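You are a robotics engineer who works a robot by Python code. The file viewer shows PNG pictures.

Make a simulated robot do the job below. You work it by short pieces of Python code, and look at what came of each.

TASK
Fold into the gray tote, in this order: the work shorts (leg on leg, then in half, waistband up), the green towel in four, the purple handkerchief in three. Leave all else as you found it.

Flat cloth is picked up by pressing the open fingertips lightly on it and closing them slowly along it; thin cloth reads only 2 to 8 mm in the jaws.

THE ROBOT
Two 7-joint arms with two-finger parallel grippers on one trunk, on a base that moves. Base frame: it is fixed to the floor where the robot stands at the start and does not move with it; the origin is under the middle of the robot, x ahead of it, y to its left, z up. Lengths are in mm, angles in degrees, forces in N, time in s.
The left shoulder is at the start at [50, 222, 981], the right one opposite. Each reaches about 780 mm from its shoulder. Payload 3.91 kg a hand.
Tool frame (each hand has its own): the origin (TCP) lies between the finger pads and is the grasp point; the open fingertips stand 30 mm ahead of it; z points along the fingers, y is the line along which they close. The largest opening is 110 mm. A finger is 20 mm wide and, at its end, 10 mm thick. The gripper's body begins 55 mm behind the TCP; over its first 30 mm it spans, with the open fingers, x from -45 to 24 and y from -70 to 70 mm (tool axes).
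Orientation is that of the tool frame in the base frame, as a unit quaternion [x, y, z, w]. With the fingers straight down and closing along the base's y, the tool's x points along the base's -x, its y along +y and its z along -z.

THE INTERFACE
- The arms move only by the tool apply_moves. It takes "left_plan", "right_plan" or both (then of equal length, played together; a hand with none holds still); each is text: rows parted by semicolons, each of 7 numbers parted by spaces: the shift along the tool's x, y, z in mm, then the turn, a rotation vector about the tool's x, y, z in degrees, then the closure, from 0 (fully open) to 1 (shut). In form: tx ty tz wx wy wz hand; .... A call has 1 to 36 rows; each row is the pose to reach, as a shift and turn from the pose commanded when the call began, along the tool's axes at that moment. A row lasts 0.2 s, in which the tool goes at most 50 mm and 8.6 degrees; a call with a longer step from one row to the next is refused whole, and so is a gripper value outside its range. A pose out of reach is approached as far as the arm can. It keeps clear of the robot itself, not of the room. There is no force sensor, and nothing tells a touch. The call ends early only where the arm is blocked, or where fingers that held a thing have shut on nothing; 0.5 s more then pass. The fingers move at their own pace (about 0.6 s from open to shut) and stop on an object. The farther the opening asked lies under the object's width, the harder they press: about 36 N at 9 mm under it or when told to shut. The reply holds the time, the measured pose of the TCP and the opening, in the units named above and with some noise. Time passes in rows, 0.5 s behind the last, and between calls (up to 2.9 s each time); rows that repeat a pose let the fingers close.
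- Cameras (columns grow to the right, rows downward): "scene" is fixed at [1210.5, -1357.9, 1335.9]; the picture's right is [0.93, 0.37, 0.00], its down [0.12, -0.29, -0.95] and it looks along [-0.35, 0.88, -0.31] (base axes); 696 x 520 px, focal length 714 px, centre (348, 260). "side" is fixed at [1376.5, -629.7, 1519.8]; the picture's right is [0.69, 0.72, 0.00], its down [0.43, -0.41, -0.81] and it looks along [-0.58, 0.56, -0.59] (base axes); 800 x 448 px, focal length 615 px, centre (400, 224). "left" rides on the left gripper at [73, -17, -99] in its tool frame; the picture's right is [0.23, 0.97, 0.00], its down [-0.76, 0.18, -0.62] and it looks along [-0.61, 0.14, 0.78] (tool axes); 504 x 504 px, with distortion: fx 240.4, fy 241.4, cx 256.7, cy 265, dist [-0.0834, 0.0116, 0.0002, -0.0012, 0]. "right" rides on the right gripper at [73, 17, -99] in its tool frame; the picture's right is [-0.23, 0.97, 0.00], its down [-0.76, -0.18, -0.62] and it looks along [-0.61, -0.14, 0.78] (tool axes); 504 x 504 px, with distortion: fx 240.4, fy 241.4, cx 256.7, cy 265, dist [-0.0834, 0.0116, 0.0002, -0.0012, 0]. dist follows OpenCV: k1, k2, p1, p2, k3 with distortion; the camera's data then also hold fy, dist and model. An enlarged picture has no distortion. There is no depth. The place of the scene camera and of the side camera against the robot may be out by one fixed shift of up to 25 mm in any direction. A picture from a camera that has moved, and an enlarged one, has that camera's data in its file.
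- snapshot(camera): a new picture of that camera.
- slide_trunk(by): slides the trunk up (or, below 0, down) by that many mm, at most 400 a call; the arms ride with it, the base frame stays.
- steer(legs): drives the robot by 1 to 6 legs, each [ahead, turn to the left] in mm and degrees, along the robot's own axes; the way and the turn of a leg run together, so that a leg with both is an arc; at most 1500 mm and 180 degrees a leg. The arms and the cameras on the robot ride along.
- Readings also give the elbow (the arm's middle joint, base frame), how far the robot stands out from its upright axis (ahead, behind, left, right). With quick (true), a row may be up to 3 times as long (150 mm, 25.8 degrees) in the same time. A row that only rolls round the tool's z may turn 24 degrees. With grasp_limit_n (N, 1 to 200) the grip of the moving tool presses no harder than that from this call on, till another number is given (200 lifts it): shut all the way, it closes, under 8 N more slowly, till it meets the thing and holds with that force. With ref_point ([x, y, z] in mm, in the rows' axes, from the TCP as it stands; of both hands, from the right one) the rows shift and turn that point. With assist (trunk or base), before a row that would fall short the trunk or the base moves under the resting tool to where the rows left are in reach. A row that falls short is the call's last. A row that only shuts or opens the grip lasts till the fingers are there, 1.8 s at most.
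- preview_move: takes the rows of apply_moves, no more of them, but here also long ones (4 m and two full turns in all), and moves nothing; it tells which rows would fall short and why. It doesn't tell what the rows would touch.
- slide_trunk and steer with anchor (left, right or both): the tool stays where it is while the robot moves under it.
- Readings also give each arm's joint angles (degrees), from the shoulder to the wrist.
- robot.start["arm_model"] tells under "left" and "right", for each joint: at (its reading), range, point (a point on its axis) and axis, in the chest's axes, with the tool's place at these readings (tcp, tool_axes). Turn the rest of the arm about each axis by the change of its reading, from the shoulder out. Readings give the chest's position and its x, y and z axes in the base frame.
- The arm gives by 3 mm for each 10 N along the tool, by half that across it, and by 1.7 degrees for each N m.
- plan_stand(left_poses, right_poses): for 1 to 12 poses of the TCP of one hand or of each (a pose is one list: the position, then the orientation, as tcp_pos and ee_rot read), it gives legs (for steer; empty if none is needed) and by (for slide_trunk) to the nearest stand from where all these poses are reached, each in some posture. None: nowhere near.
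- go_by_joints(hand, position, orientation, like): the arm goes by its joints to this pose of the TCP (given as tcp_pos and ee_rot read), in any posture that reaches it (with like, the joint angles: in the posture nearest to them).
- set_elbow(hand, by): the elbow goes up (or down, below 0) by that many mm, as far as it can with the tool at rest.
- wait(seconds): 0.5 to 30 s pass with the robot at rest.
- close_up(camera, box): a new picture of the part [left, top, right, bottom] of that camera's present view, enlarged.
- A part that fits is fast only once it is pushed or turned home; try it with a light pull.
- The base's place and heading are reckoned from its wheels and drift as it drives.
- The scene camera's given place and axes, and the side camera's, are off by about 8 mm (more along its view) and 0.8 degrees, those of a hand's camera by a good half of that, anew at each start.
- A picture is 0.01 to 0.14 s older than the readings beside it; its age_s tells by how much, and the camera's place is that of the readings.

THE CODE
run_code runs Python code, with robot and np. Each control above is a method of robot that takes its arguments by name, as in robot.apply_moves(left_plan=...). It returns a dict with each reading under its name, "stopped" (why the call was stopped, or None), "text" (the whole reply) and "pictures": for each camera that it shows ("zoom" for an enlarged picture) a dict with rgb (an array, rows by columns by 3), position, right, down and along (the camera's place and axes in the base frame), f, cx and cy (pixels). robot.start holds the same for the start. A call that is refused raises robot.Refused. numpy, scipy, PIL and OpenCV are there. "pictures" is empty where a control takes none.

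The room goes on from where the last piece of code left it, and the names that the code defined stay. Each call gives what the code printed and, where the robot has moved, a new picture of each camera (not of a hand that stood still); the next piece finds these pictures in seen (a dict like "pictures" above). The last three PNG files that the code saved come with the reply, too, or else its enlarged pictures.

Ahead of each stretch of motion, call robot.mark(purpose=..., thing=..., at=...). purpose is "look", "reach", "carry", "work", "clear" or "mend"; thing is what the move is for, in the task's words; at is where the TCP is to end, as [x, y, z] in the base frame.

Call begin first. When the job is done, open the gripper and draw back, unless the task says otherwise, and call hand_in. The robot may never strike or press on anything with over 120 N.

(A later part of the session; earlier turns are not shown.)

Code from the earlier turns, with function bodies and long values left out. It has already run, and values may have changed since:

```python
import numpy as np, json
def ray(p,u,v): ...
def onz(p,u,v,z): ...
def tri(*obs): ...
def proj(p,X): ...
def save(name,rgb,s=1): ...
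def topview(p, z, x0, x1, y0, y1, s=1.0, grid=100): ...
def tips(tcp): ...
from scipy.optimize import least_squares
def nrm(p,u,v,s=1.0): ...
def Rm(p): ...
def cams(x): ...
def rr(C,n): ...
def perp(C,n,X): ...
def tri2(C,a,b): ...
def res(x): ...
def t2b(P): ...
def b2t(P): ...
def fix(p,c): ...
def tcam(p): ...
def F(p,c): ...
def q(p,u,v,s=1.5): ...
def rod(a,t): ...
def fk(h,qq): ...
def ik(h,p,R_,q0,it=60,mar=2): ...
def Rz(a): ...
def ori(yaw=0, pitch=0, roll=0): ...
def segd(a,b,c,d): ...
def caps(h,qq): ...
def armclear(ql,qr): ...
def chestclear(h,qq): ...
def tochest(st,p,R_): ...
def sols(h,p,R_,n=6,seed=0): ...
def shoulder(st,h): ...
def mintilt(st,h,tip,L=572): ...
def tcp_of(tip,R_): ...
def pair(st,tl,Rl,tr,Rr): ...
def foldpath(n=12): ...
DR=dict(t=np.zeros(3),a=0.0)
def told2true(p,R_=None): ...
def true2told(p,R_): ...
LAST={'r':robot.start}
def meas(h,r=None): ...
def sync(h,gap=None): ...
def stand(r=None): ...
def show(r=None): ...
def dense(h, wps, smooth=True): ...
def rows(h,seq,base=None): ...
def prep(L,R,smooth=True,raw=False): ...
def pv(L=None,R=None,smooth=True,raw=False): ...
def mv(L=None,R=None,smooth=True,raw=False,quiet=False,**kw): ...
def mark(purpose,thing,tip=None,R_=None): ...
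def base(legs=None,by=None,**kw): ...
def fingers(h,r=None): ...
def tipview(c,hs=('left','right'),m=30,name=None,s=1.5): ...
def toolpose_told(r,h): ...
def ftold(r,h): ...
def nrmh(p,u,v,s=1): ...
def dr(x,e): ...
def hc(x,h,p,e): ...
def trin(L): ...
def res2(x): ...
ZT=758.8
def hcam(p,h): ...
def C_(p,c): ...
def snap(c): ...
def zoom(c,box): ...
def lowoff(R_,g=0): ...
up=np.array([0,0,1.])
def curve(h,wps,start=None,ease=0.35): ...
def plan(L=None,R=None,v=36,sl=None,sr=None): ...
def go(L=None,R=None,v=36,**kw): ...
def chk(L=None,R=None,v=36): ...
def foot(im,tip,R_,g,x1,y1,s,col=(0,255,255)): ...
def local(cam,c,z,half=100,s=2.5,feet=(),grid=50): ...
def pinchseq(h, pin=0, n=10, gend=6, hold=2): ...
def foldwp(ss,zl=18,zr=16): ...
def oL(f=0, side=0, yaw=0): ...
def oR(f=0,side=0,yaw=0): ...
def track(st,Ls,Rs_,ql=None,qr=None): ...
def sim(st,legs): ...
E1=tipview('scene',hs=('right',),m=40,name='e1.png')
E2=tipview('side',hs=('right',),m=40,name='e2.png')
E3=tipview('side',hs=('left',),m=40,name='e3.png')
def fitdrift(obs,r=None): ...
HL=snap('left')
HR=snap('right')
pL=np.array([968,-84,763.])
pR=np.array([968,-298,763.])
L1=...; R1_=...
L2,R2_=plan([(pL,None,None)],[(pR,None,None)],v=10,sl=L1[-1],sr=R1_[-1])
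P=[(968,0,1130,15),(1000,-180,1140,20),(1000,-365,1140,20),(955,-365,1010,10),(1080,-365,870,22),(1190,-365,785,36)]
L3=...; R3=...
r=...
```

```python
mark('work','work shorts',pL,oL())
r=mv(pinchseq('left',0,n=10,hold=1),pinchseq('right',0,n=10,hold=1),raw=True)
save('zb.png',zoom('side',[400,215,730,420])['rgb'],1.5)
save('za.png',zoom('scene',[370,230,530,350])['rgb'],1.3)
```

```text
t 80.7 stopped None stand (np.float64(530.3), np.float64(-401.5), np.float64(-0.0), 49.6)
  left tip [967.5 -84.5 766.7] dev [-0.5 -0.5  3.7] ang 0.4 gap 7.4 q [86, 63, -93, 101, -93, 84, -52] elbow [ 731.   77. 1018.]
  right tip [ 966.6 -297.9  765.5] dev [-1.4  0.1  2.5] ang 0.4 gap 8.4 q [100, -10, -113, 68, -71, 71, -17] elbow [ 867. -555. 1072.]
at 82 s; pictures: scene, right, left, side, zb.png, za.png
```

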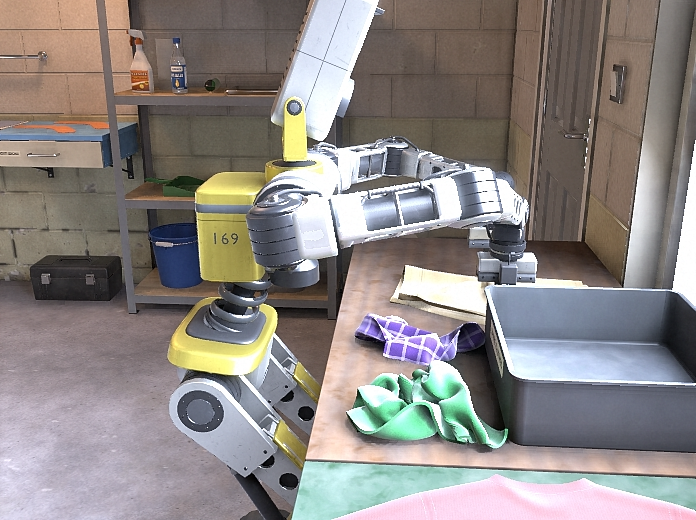

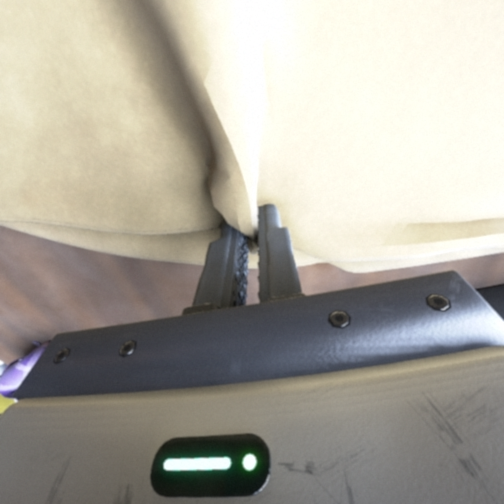

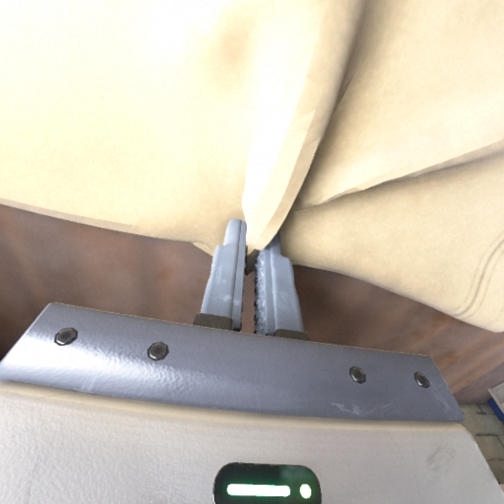

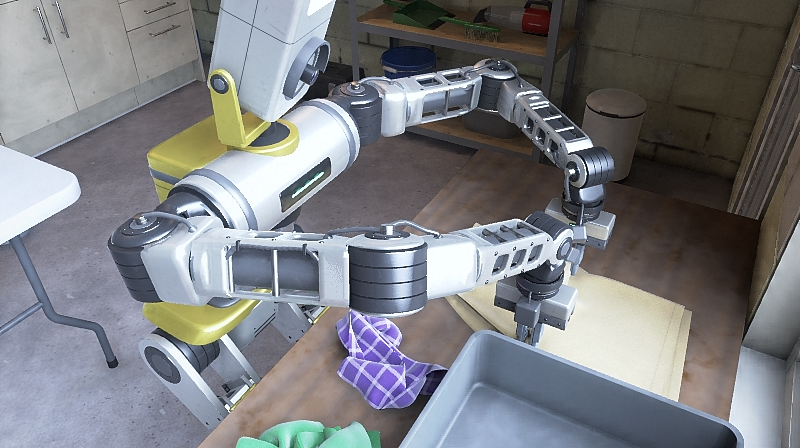

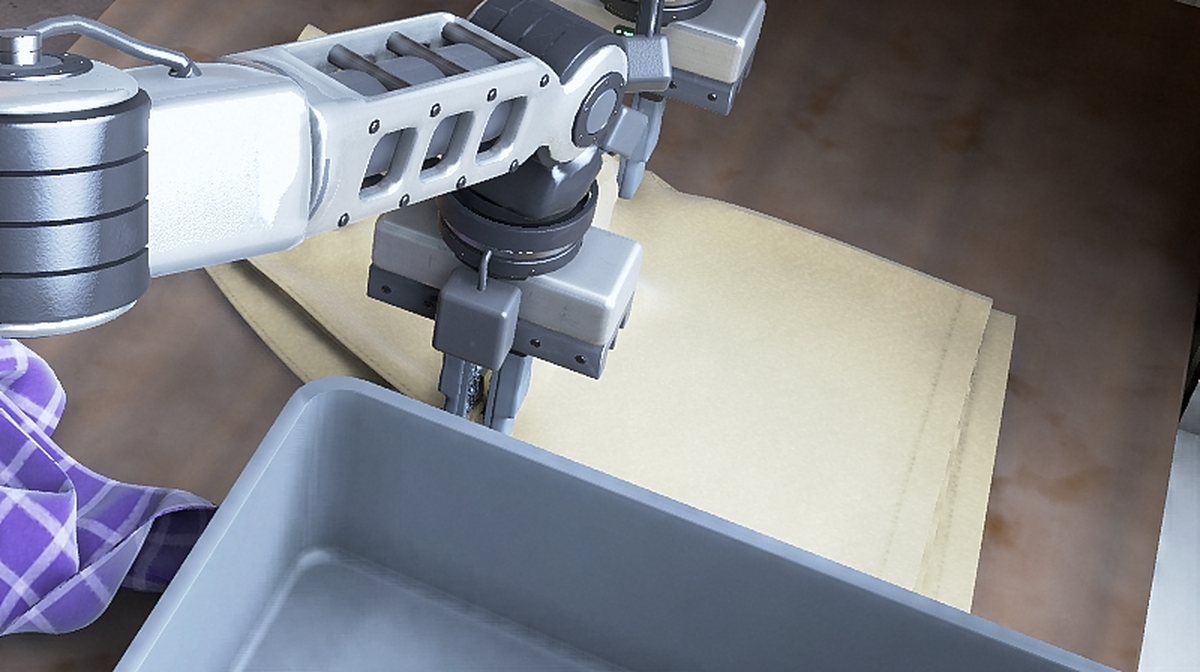

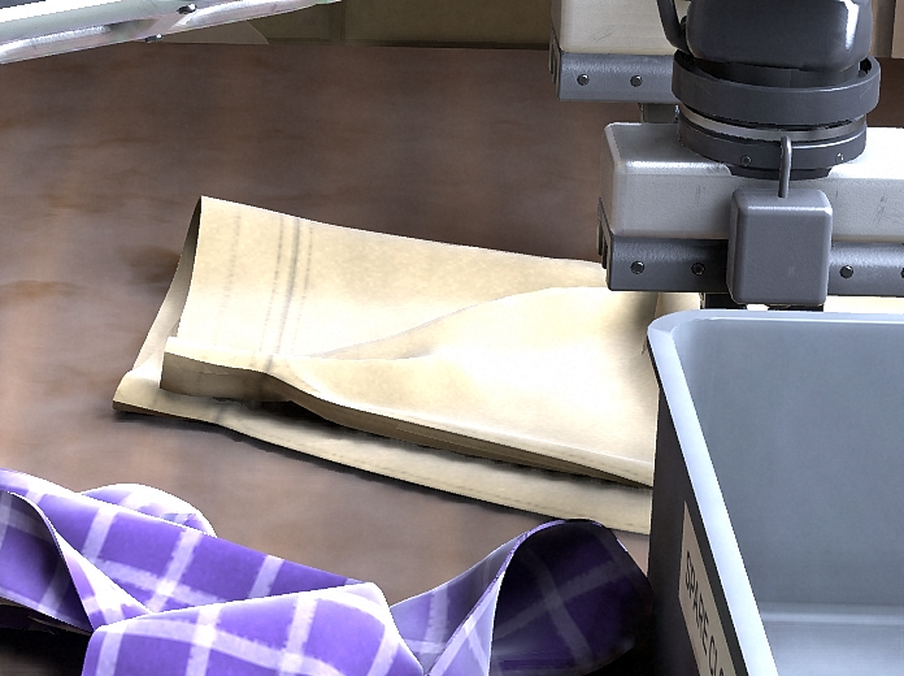

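```python
r=go([(pL+[0,0,70],oL(2),0)],[(pR+[0,0,70],oR(2),0)],v=16)
save('za.png',zoom('scene',[370,200,570,350])['rgb'],1.3)
save('z.png',np.hstack([zoom('left',[130,120,390,340])['rgb'],zoom('right',[130,110,390,330])['rgb']]))
```

```text
t 85.2 stopped None stand (np.float64(530.3), np.float64(-401.5), np.float64(-0.0), 50.7)
  left tip [966.7 -84.  834.2] dev [-1.3  0.   1.2] ang 0.3 gap 7.2 q [92, 65, -88, 104, -89, 92, -51] elbow [ 722.   82. 1037.]
  right tip [ 966.8 -298.   833.6] dev [-1.2  0.   0.6] ang 0.1 gap 3.6 q [108, -9, -110, 70, -67, 76, -17] elbow [ 859. -561. 1115.]
at 85 s; pictures: scene, right, left, side, za.png, z.png
```

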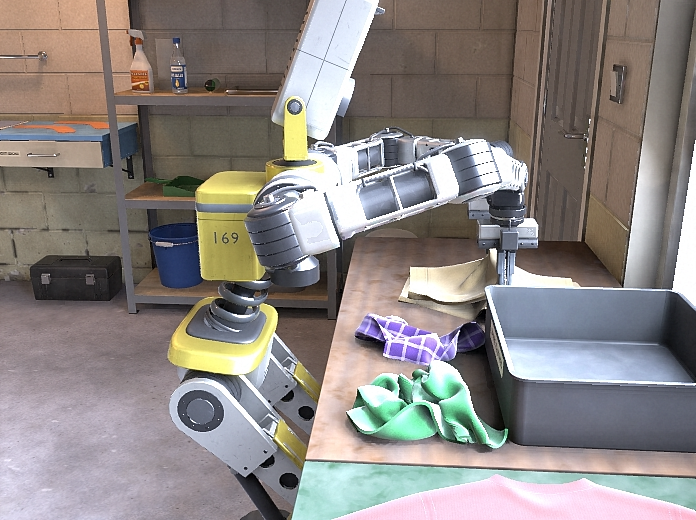

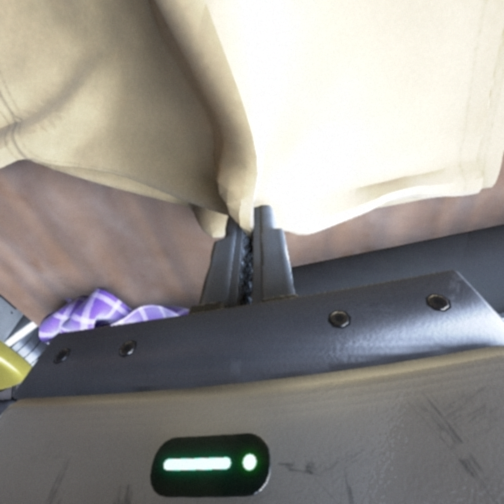

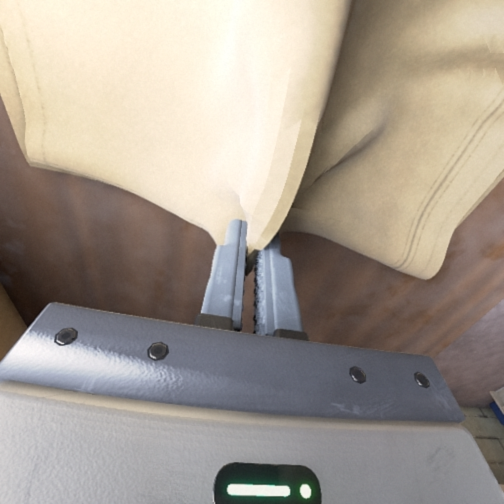

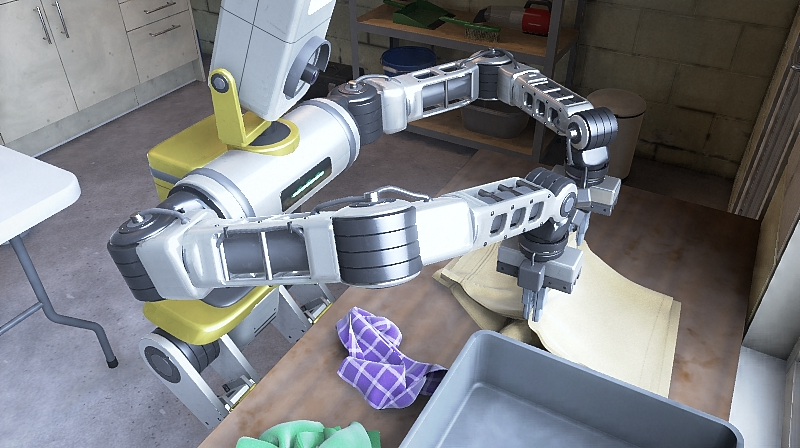

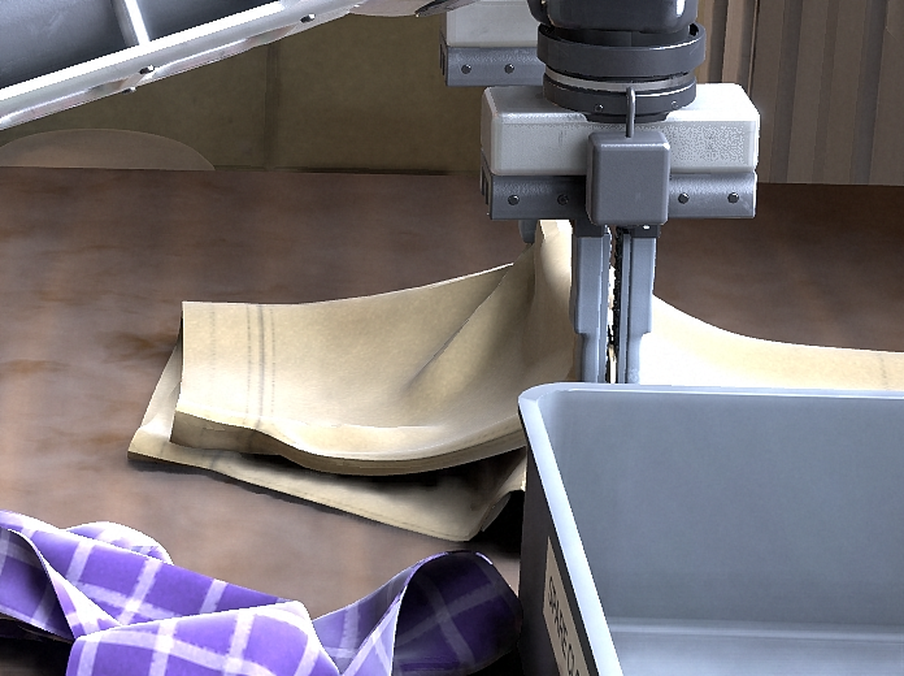

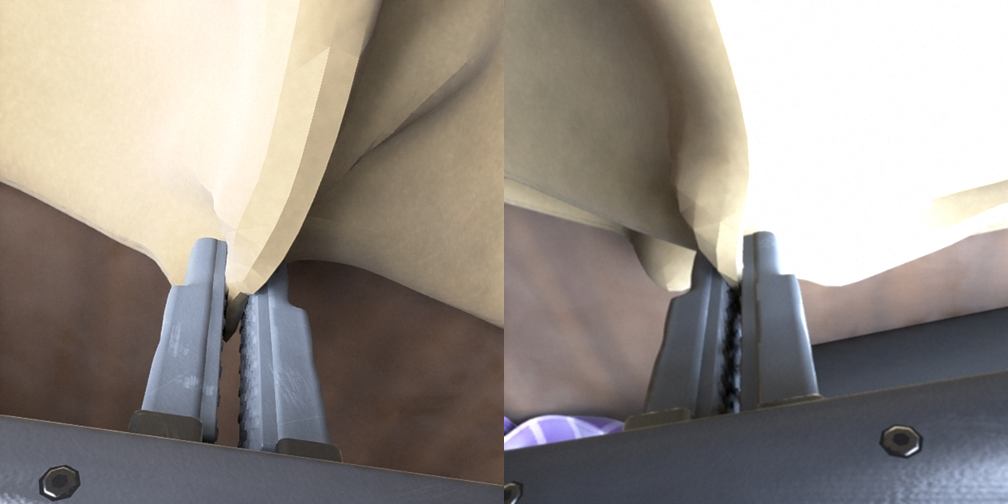

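```python
zb=zoom('side',[425,250,585,365]);save('zb.png',zb['rgb'],1.5)
za=zoom('scene',[440,270,520,330]);save('za.png',za['rgb'],1.3)
HR=snap('right');save('top.png',topview(HR,ZT+6,780,1200,-400,-150,2,50))
```

```text
at 85 s; pictures: zb.png, za.png, top.png
```

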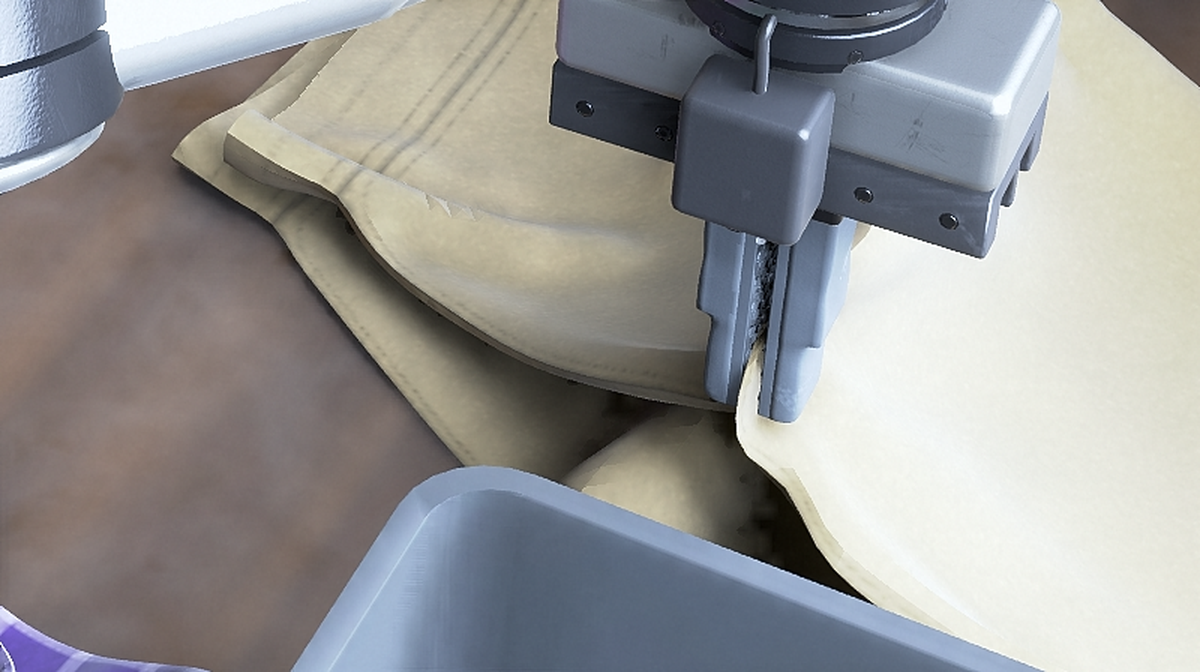

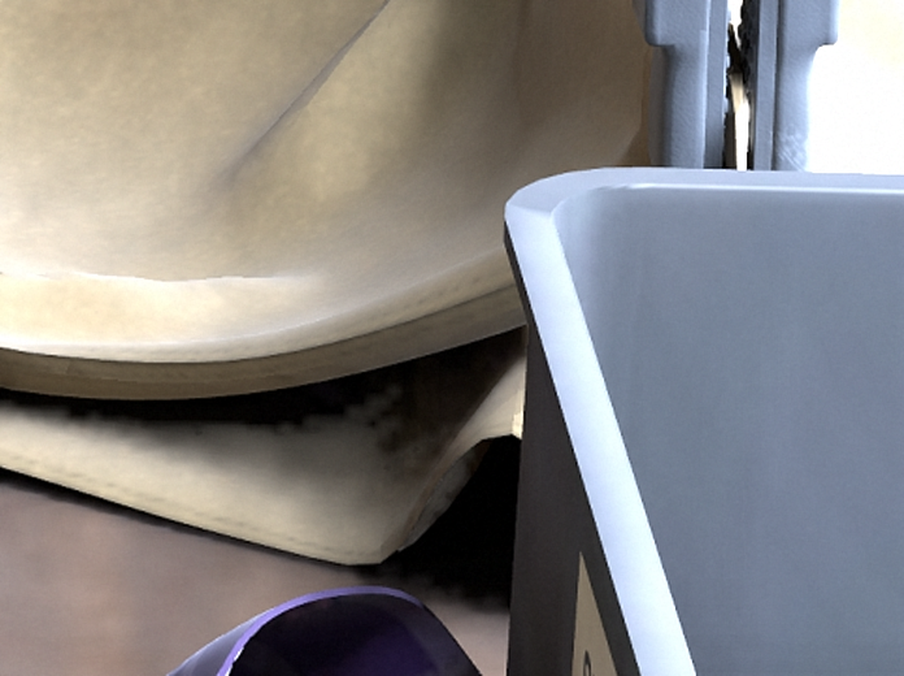

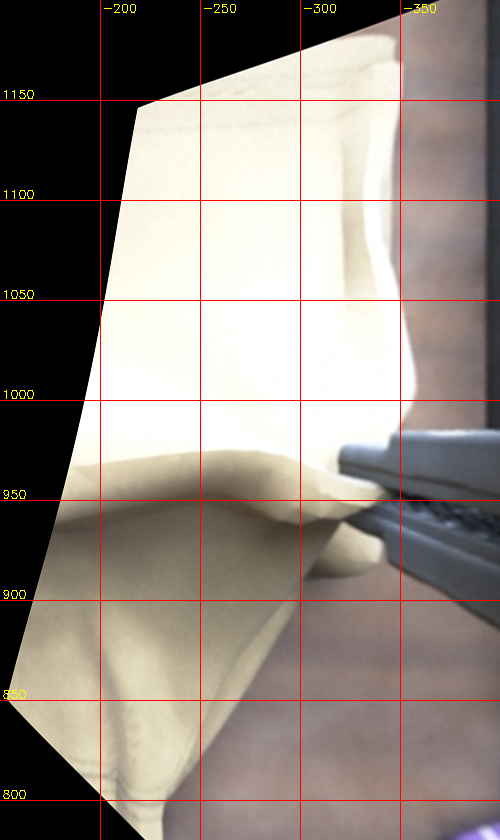

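```python
L1,R1_=plan([(pL+[0,0,12],oL(0),0)],[(pR+[-3,0,24],oR(0),0)],v=16)
L2,R2_=plan([(pL+[0,0,14],oL(0),44)],[(pR+[-3,0,26],oR(0),44)],v=22,sl=L1[-1],sr=R1_[-1])
L3,R3=plan([([960,-84,840],oL(0,-5),50),([850,-86,865],oL(0,-15),64)],[([958,-296,850],oR(0,5),50),([850,-232,865],oR(0,18),64)],v=30,sl=L2[-1],sr=R2_[-1])
r=pv(L1+L2+L3,R1_+R2_+R3,raw=True)
if 'short' not in r['text']:
    mark('mend','work shorts',L3[-1][0],L3[-1][1])
    r=mv(L1+L2+L3,R1_+R2_+R3,raw=True)
    save('za.png',zoom('scene',[370,200,570,350])['rgb'],1.3)
    save('zb.png',zoom('side',[400,215,730,420])['rgb'],1.5)
    HL=snap('left');HR=snap('right')
    save('top.png',np.hstack([topview(HL,ZT+12,680,1270,-420,20,1.3,50),topview(HR,ZT+12,680,1270,-420,20,1.3,50)]))
```

```text
left max step [30.5  3.7] rows 13
right max step [32.6  4.7] rows 13
every row is in reach
t 88.3 stopped None stand (np.float64(530.3), np.float64(-401.5), np.float64(-0.0), 50.4)
  left tip [848.6 -86.7 865.7] dev [-1.4 -0.7  0.7] ang 0.2 gap 62.6 q [90, 89, -80, 124, -72, 90, -54] elbow [ 604.  118. 1035.]
  right tip [ 848.8 -232.   865.3] dev [-1.2 -0.   0.3] ang 0.4 gap 62.9 q [113, -5, -102, 95, -70, 58, 6] elbow [ 853. -579. 1142.]
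at 88 s; pictures: scene, right, left, side, za.png, zb.png, top.png
```

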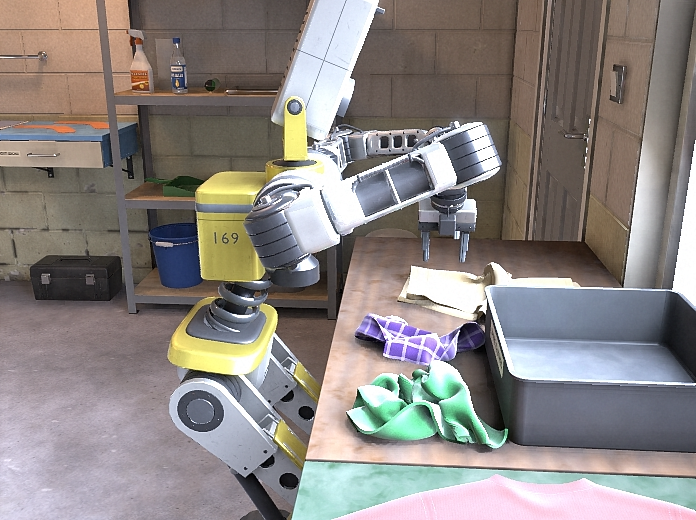

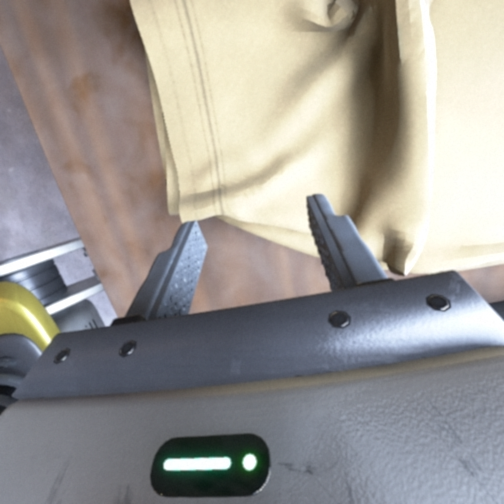

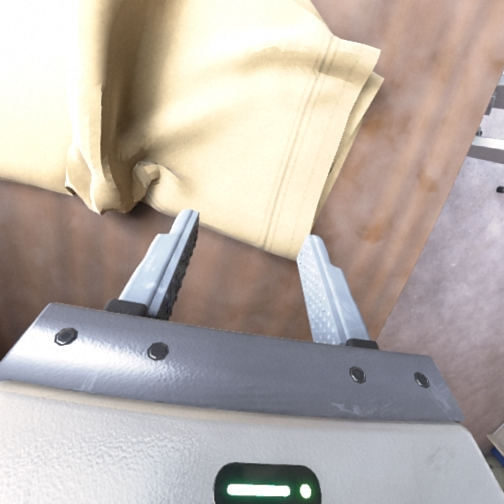

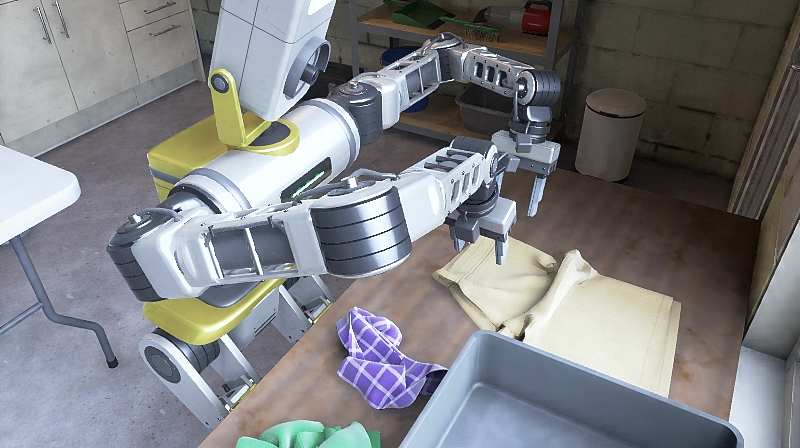

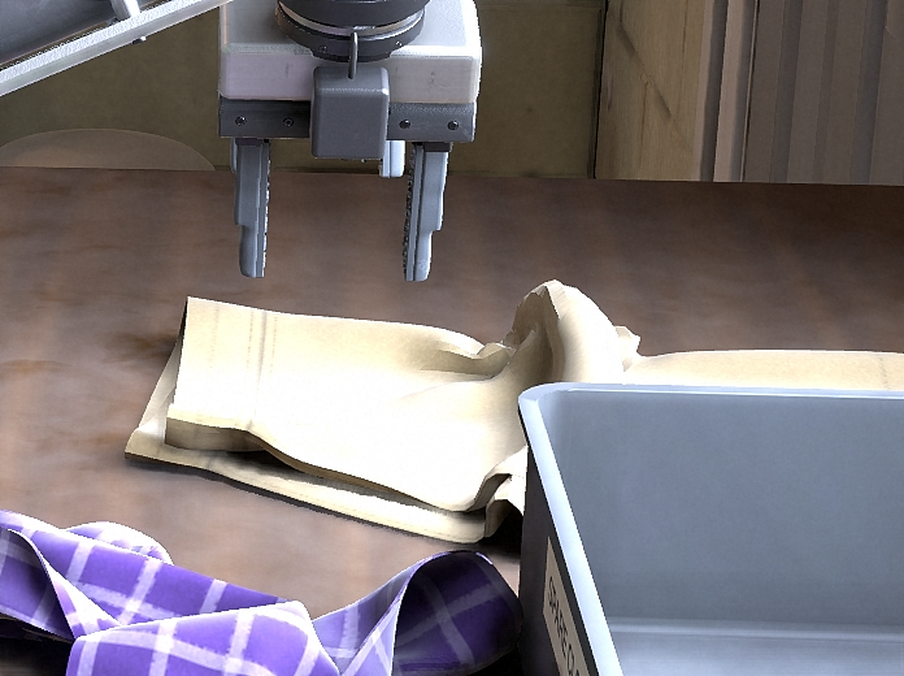

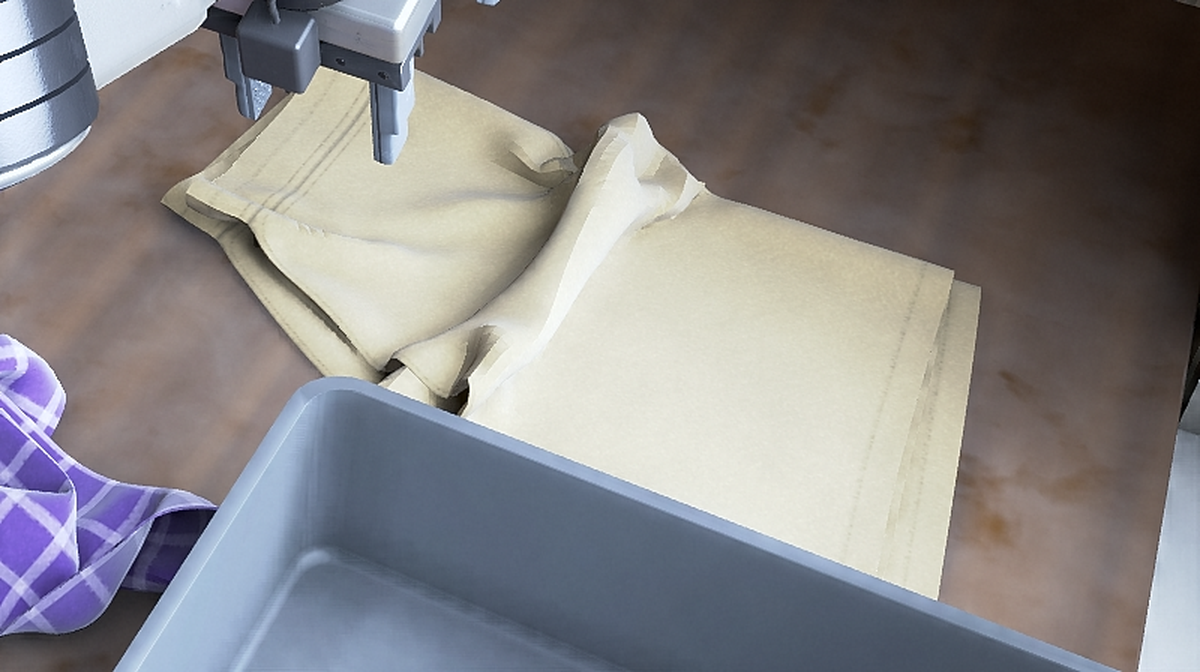

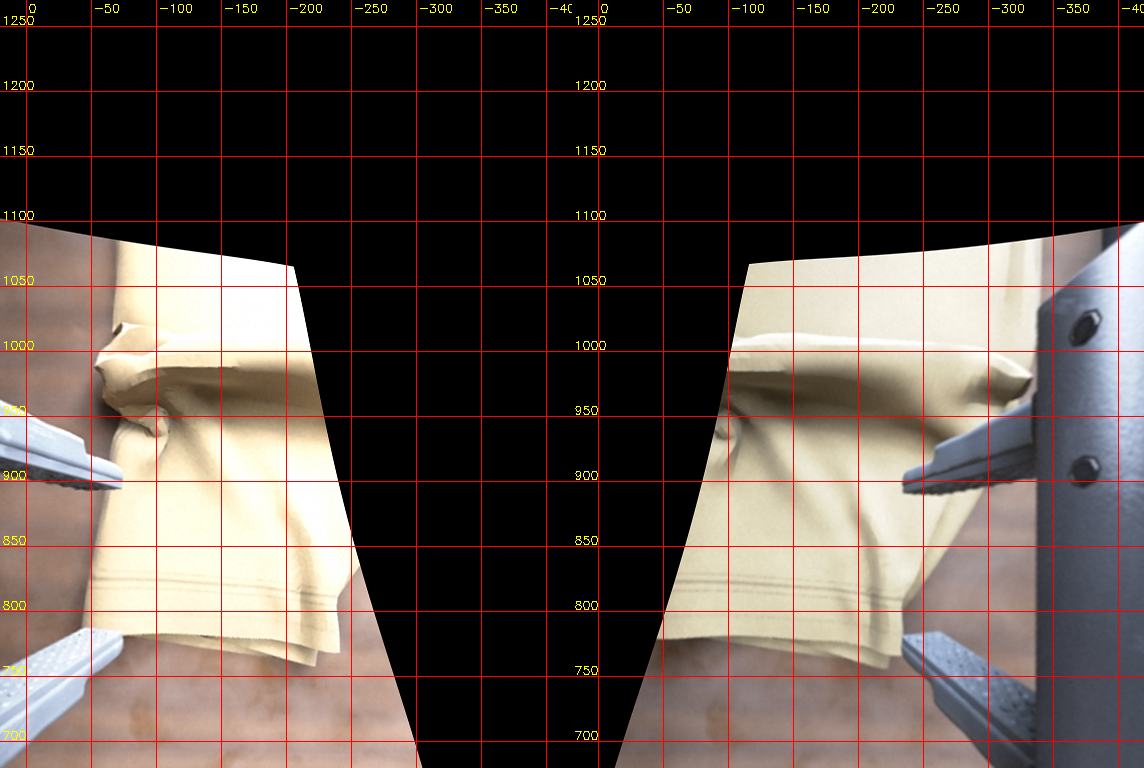

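```python
zb=zoom('side',[400,215,730,420])
print('hem',onz(*q(zb,981,288),763).round(),onz(*q(zb,953,270),770).round(),onz(*q(zb,938,598),763).round())
RL=oL(4.5,-17,-4);RR=oR(4.5,17,-6)
wL=np.array([804,-73,762.4]);wR=np.array([784,-204,762.4])
L1,R1_=plan([(wL+[2,4,30],RL,68),(wL+[0,0,14],RL,68)],[(wR+[2,-4,30],RR,72),(wR+[0,0,14],RR,72)],v=26)
L2,R2_=plan([(wL,None,None)],[(wR,None,None)],v=8,sl=L1[-1],sr=R1_[-1])
P=[(800,850,0),(790,940,0),(900,975,5),(1020,920,12),(1100,800,20)]
L3,R3=plan([([u,-85,z],oL(f,-15),0) for u,z,f in P],[([u,-216,z],oR(f+4,22),0) for u,z,f in P],v=40,sl=L2[-1],sr=R2_[-1])
r=pv(L1+L2+L3,R1_+R2_+R3,raw=True)
if 'short' not in r['text']:
    mark('reach','work shorts',wL,RL)
    r=mv(L1+L2,R1_+R2_,raw=True)
    save('z.png',np.hstack([zoom('left',[130,120,390,340])['rgb'],zoom('right',[130,110,390,330])['rgb']]))
```

```text
hem [1164.  -66.  763.] [1148.  -68.  770.] [1182. -287.  763.]
left max step [45.6  2.4] rows 22
right max step [45.7  2.9] rows 22
every row is in reach
t 90.0 stopped None stand (np.float64(530.2), np.float64(-401.6), np.float64(-0.0), 51.3)
  left tip [802.7 -73.  765.7] dev [-1.3  0.   3.3] ang 0.1 gap 68.4 q [85, 102, -98, 131, -84, 68, -68] elbow [ 536.  116. 1033.]
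  right tip [ 782.8 -204.4  766.1] dev [-1.2 -0.4  3.7] ang 0.3 gap 72.7 q [108, -19, -111, 101, -93, 50, 39] elbow [ 842. -508. 1110.]
at 90 s; pictures: scene, right, left, side, z.png
```

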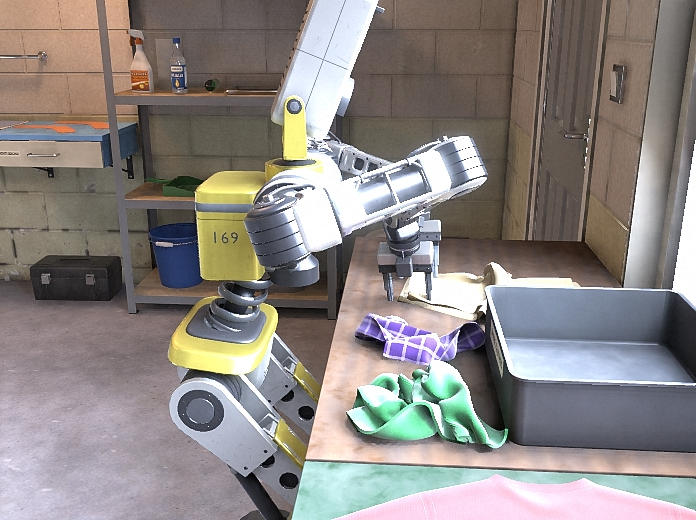

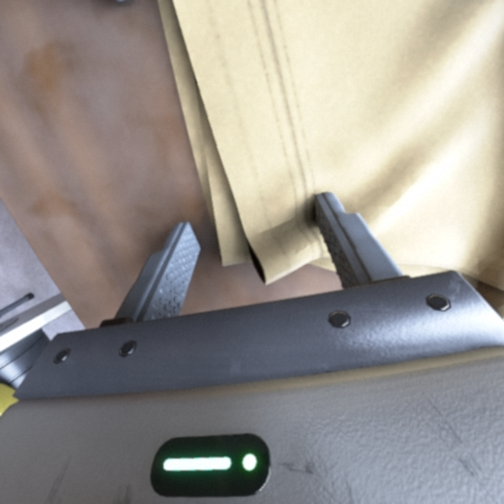

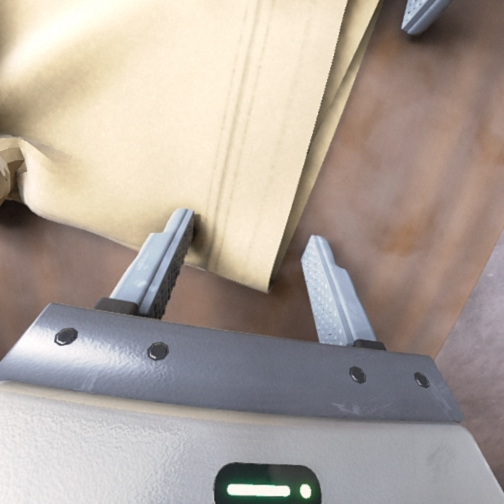

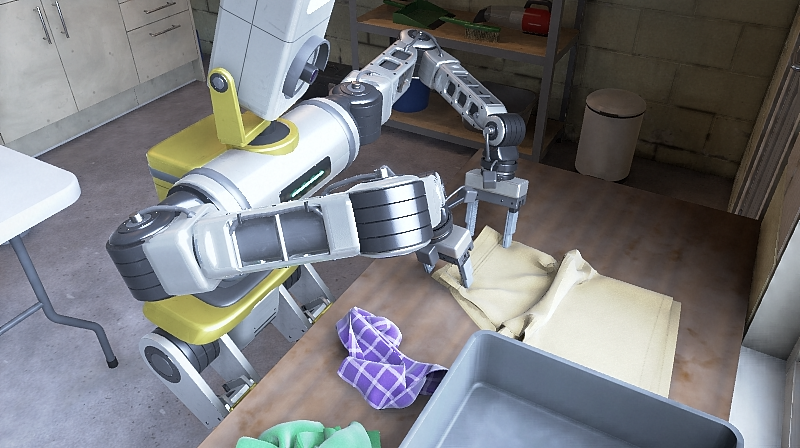

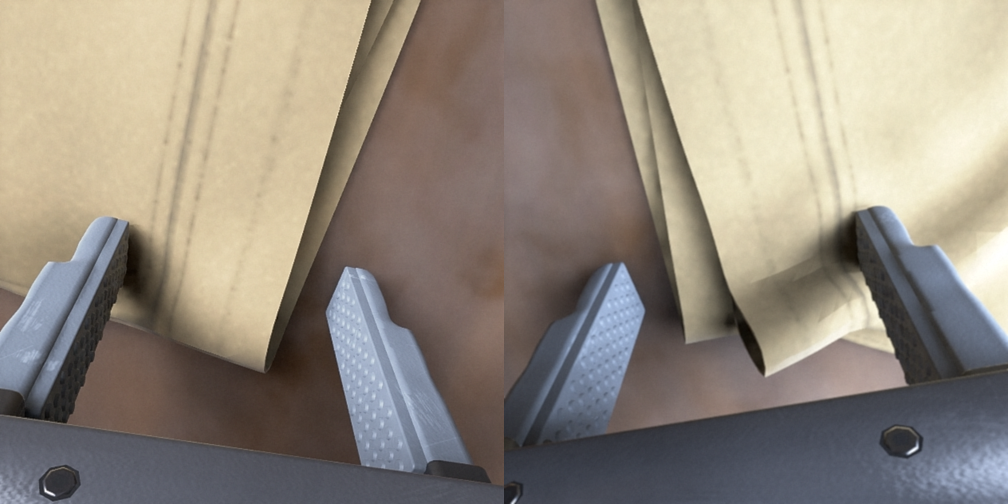

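```python
mark('work','work shorts',wL+[30,0,0],RL)
r=mv(pinchseq('left',-1,n=8,hold=0,gend=8),pinchseq('right',+1,n=8,hold=0,gend=8),raw=True)
save('z.png',np.hstack([zoom('left',[130,120,390,340])['rgb'],zoom('right',[130,110,390,330])['rgb']]))
if min(r['left_finger_gap'],r['right_finger_gap'])>4.5:
    r=go([([808,-72,810],oL(2,-16,-2),0),([786,-72,860],oL(0,-15),0)],[([796,-204,810],oR(2,18,-3),0),([784,-205,860],oR(0,19),0)],v=22)
    save('za.png',zoom('scene',[370,200,570,350])['rgb'],1.3)
    save('zb.png',zoom('side',[400,215,730,420])['rgb'],1.5)
```

```text
t 92.5 stopped None stand (np.float64(530.3), np.float64(-401.5), np.float64(-0.0), 50.4)
  left tip [833.5 -75.9 767.6] dev [-0.4 -1.5  3. ] ang 0.5 gap 7.9 q [85, 96, -97, 126, -83, 68, -66] elbow [ 567.  119. 1030.]
  right tip [ 814.3 -207.2  766.9] dev [-1.3  0.8  2.1] ang 0.1 gap 8.2 q [105, -16, -110, 97, -92, 51, 32] elbow [ 852. -524. 1097.]
t 93.9 stopped None stand (np.float64(530.3), np.float64(-401.5), np.float64(-0.0), 50.4)
  left tip [785.1 -72.  860.7] dev [-0.9 -0.   0.7] ang 0.2 gap 7.2 q [92, 104, -82, 134, -70, 90, -58] elbow [ 529.  114. 1032.]
  right tip [ 782.8 -204.7  860.7] dev [-1.2  0.3  0.7] ang 0.2 gap 7.7 q [110, -11, -96, 100, -79, 59, 20] elbow [ 851. -550. 1128.]
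at 94 s; pictures: scene, right, left, side, z.png, za.png, zb.png
```

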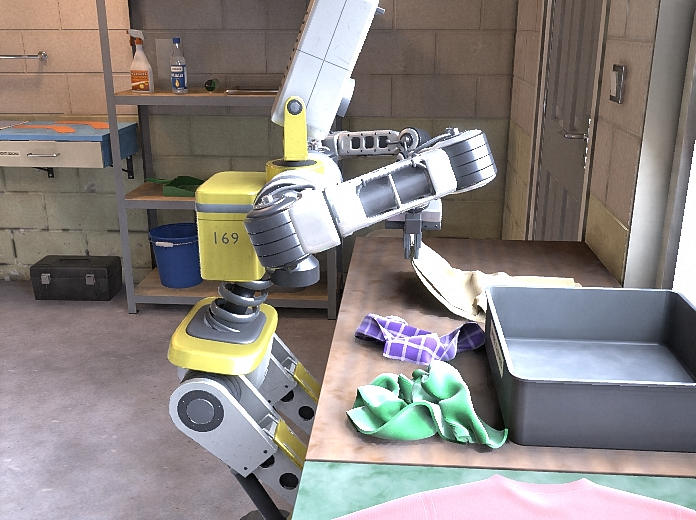

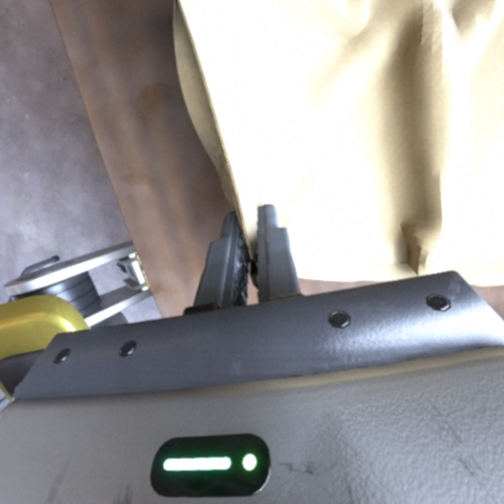

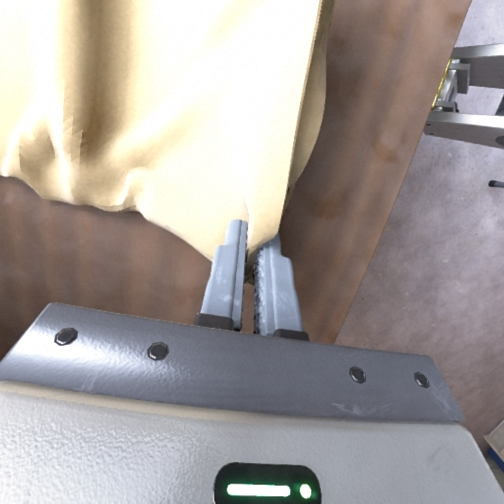

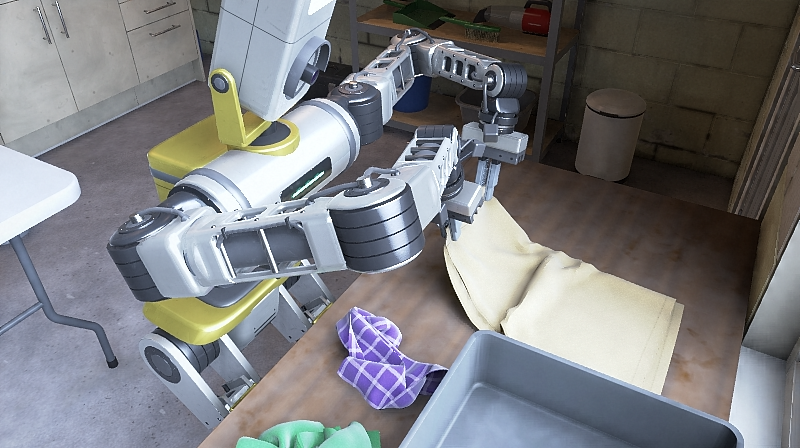

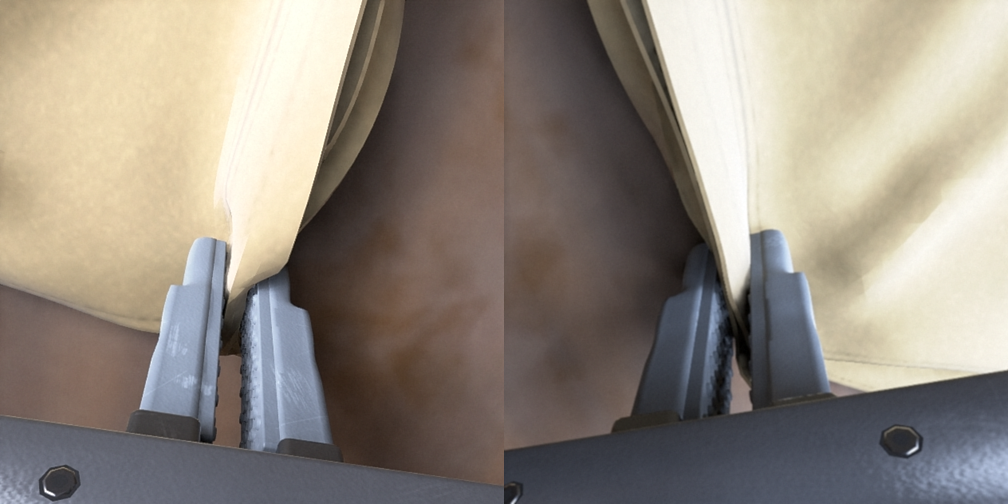

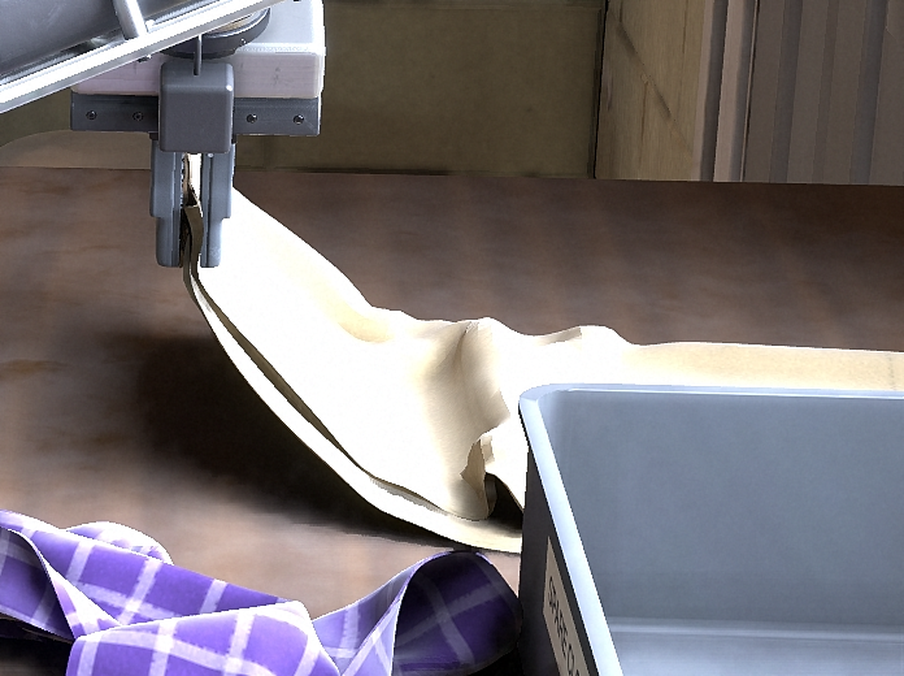

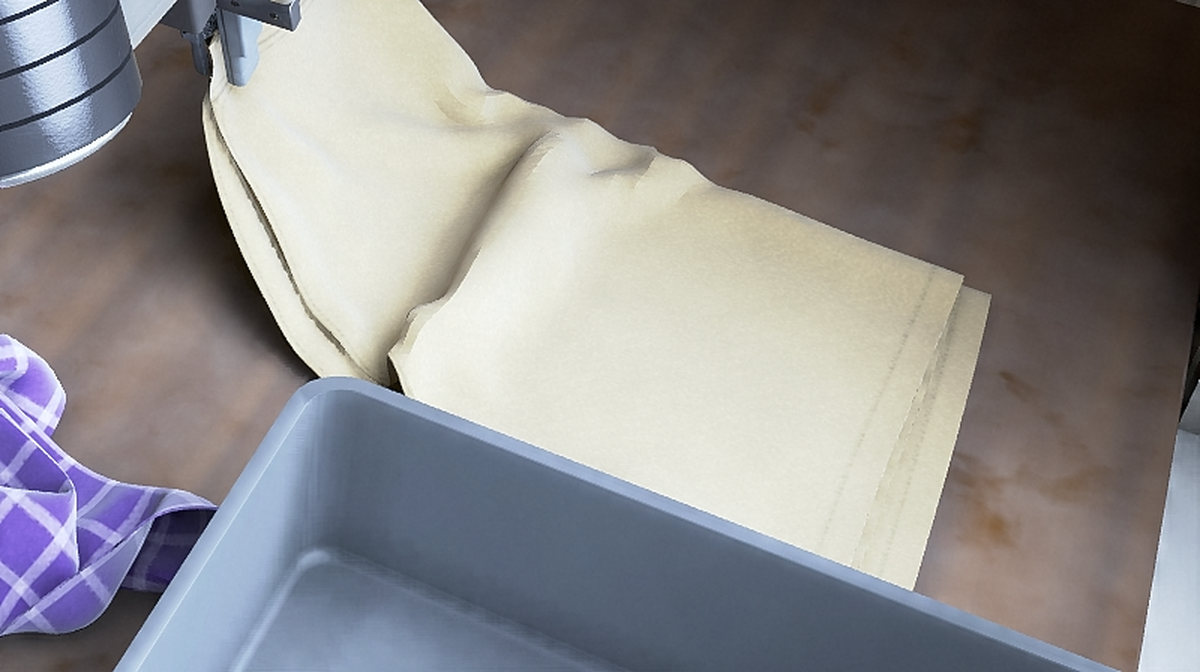

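```python
zt=zoom('scene',[470,270,696,460]);save('zt.png',zt['rgb'],1.5)
zs=zoom('side',[390,310,760,448]);save('zs.png',zs['rgb'],1.5)
for tz in(160,200,240):
    print(tz)
    P=[(950,-72,1325,35),(955,-260,1325,35),(955,-446,1325,35),(950,-446,1200,25),(1080,-446,1075,32),(1195,-446,955,42),(1100,-446,915,25),(1020,-446,812,8)]
    track((530,-401.5,0,tz),[([u,v,z],oL(f,-15)) for u,v,z,f in P],[([u,v-133,z],oR(f,19)) for u,v,z,f in P],ql=[120,60,-85,90,-75,100,-50],qr=[130,-5,-95,60,-65,90,-10])
```

```text
160
  0 0 clr -1 [136  60 -76  85 -75 107 -52] [144 -19 -87  42 -69  86 -16]
  0 0 clr -1 [136  40 -77  91 -74  99 -25] [143  19 -87  83 -69  86 -13]
  0 0 clr -1 [138  10 -80  75 -76  93 -13] [142  47 -86  93 -68  93 -30]
  0 0 clr 6 [127  15 -83  93 -76  86  -4] [132  56 -90 109 -67  85 -28]
  0 0 clr 1 [112  13 -97  86 -97  68  -9] [ 114   52 -100  102  -89   62  -32]
  0 0 clr -6 [  96    4 -106   63 -115   49  -10] [  97   40 -106   82 -107   38  -29]
  0 0 clr 6 [  95   11 -104   78 -103   56  -12] [  98   47 -108   94  -93   47  -37]
  0 0 clr 12 [  85   11 -106   80  -95   56  -18] [  89   48 -111   94  -84   49  -46]
200
  0 0 clr -1 [132  66 -77  94 -75 103 -50] [142 -15 -89  56 -71  81  -8]
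  0 0 clr -1 [133  44 -78 100 -75  95 -22] [141  22 -90  92 -71  81  -8]
  0 0 clr -1 [135  12 -81  85 -78  90  -7] [141  52 -89 102 -69  88 -27]
  0 0 clr 6 [124  17 -86  99 -80  82   0] [130  60 -94 115 -71  80 -26]
  0 0 clr 1 [ 108   14 -100   89 -101   65   -5] [ 112   53 -105  105  -93   56  -29]
  0 0 clr -6 [  92    3 -109   62 -118   46   -7] [  94   39 -110   80 -111   33  -25]
  0 0 clr 6 [  92   10 -107   77 -106   53  -11] [  95   46 -112   92  -95   41  -36]
  0 0 clr 12 [  81   10 -108   76  -97   52  -19] [  86   45 -115   90  -84   43  -48]
240
  0 0 clr -1 [129  72 -78 102 -75  98 -49] [140 -12 -92  65 -73  76  -1]
  0 0 clr -1 [130  47 -80 108 -77  91 -19] [140  24 -93 100 -73  76  -4]
  0 0 clr -1 [132  15 -83  93 -81  87  -2] [140  56 -93 109 -71  83 -25]
  0 0 clr 6 [120  18 -88 104 -84  78   3] [129  62 -99 121 -74  74 -25]
  0 0 clr 2 [ 105   14 -102   90 -106   62   -2] [ 110   53 -109  106  -97   50  -27]
  0 0 clr -6 [  88    2 -110   59 -122   43   -5] [  91   37 -113   78 -115   28  -20]
  0 0 clr 6 [  87    8 -109   74 -110   49   -9] [  93   43 -117   90  -97   35  -34]
  0 0 clr 12 [  77    8 -110   71  -98   48  -21] [  83   42 -119   85  -82   37  -50]
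at 94 s; pictures: zt.png, zs.png
```

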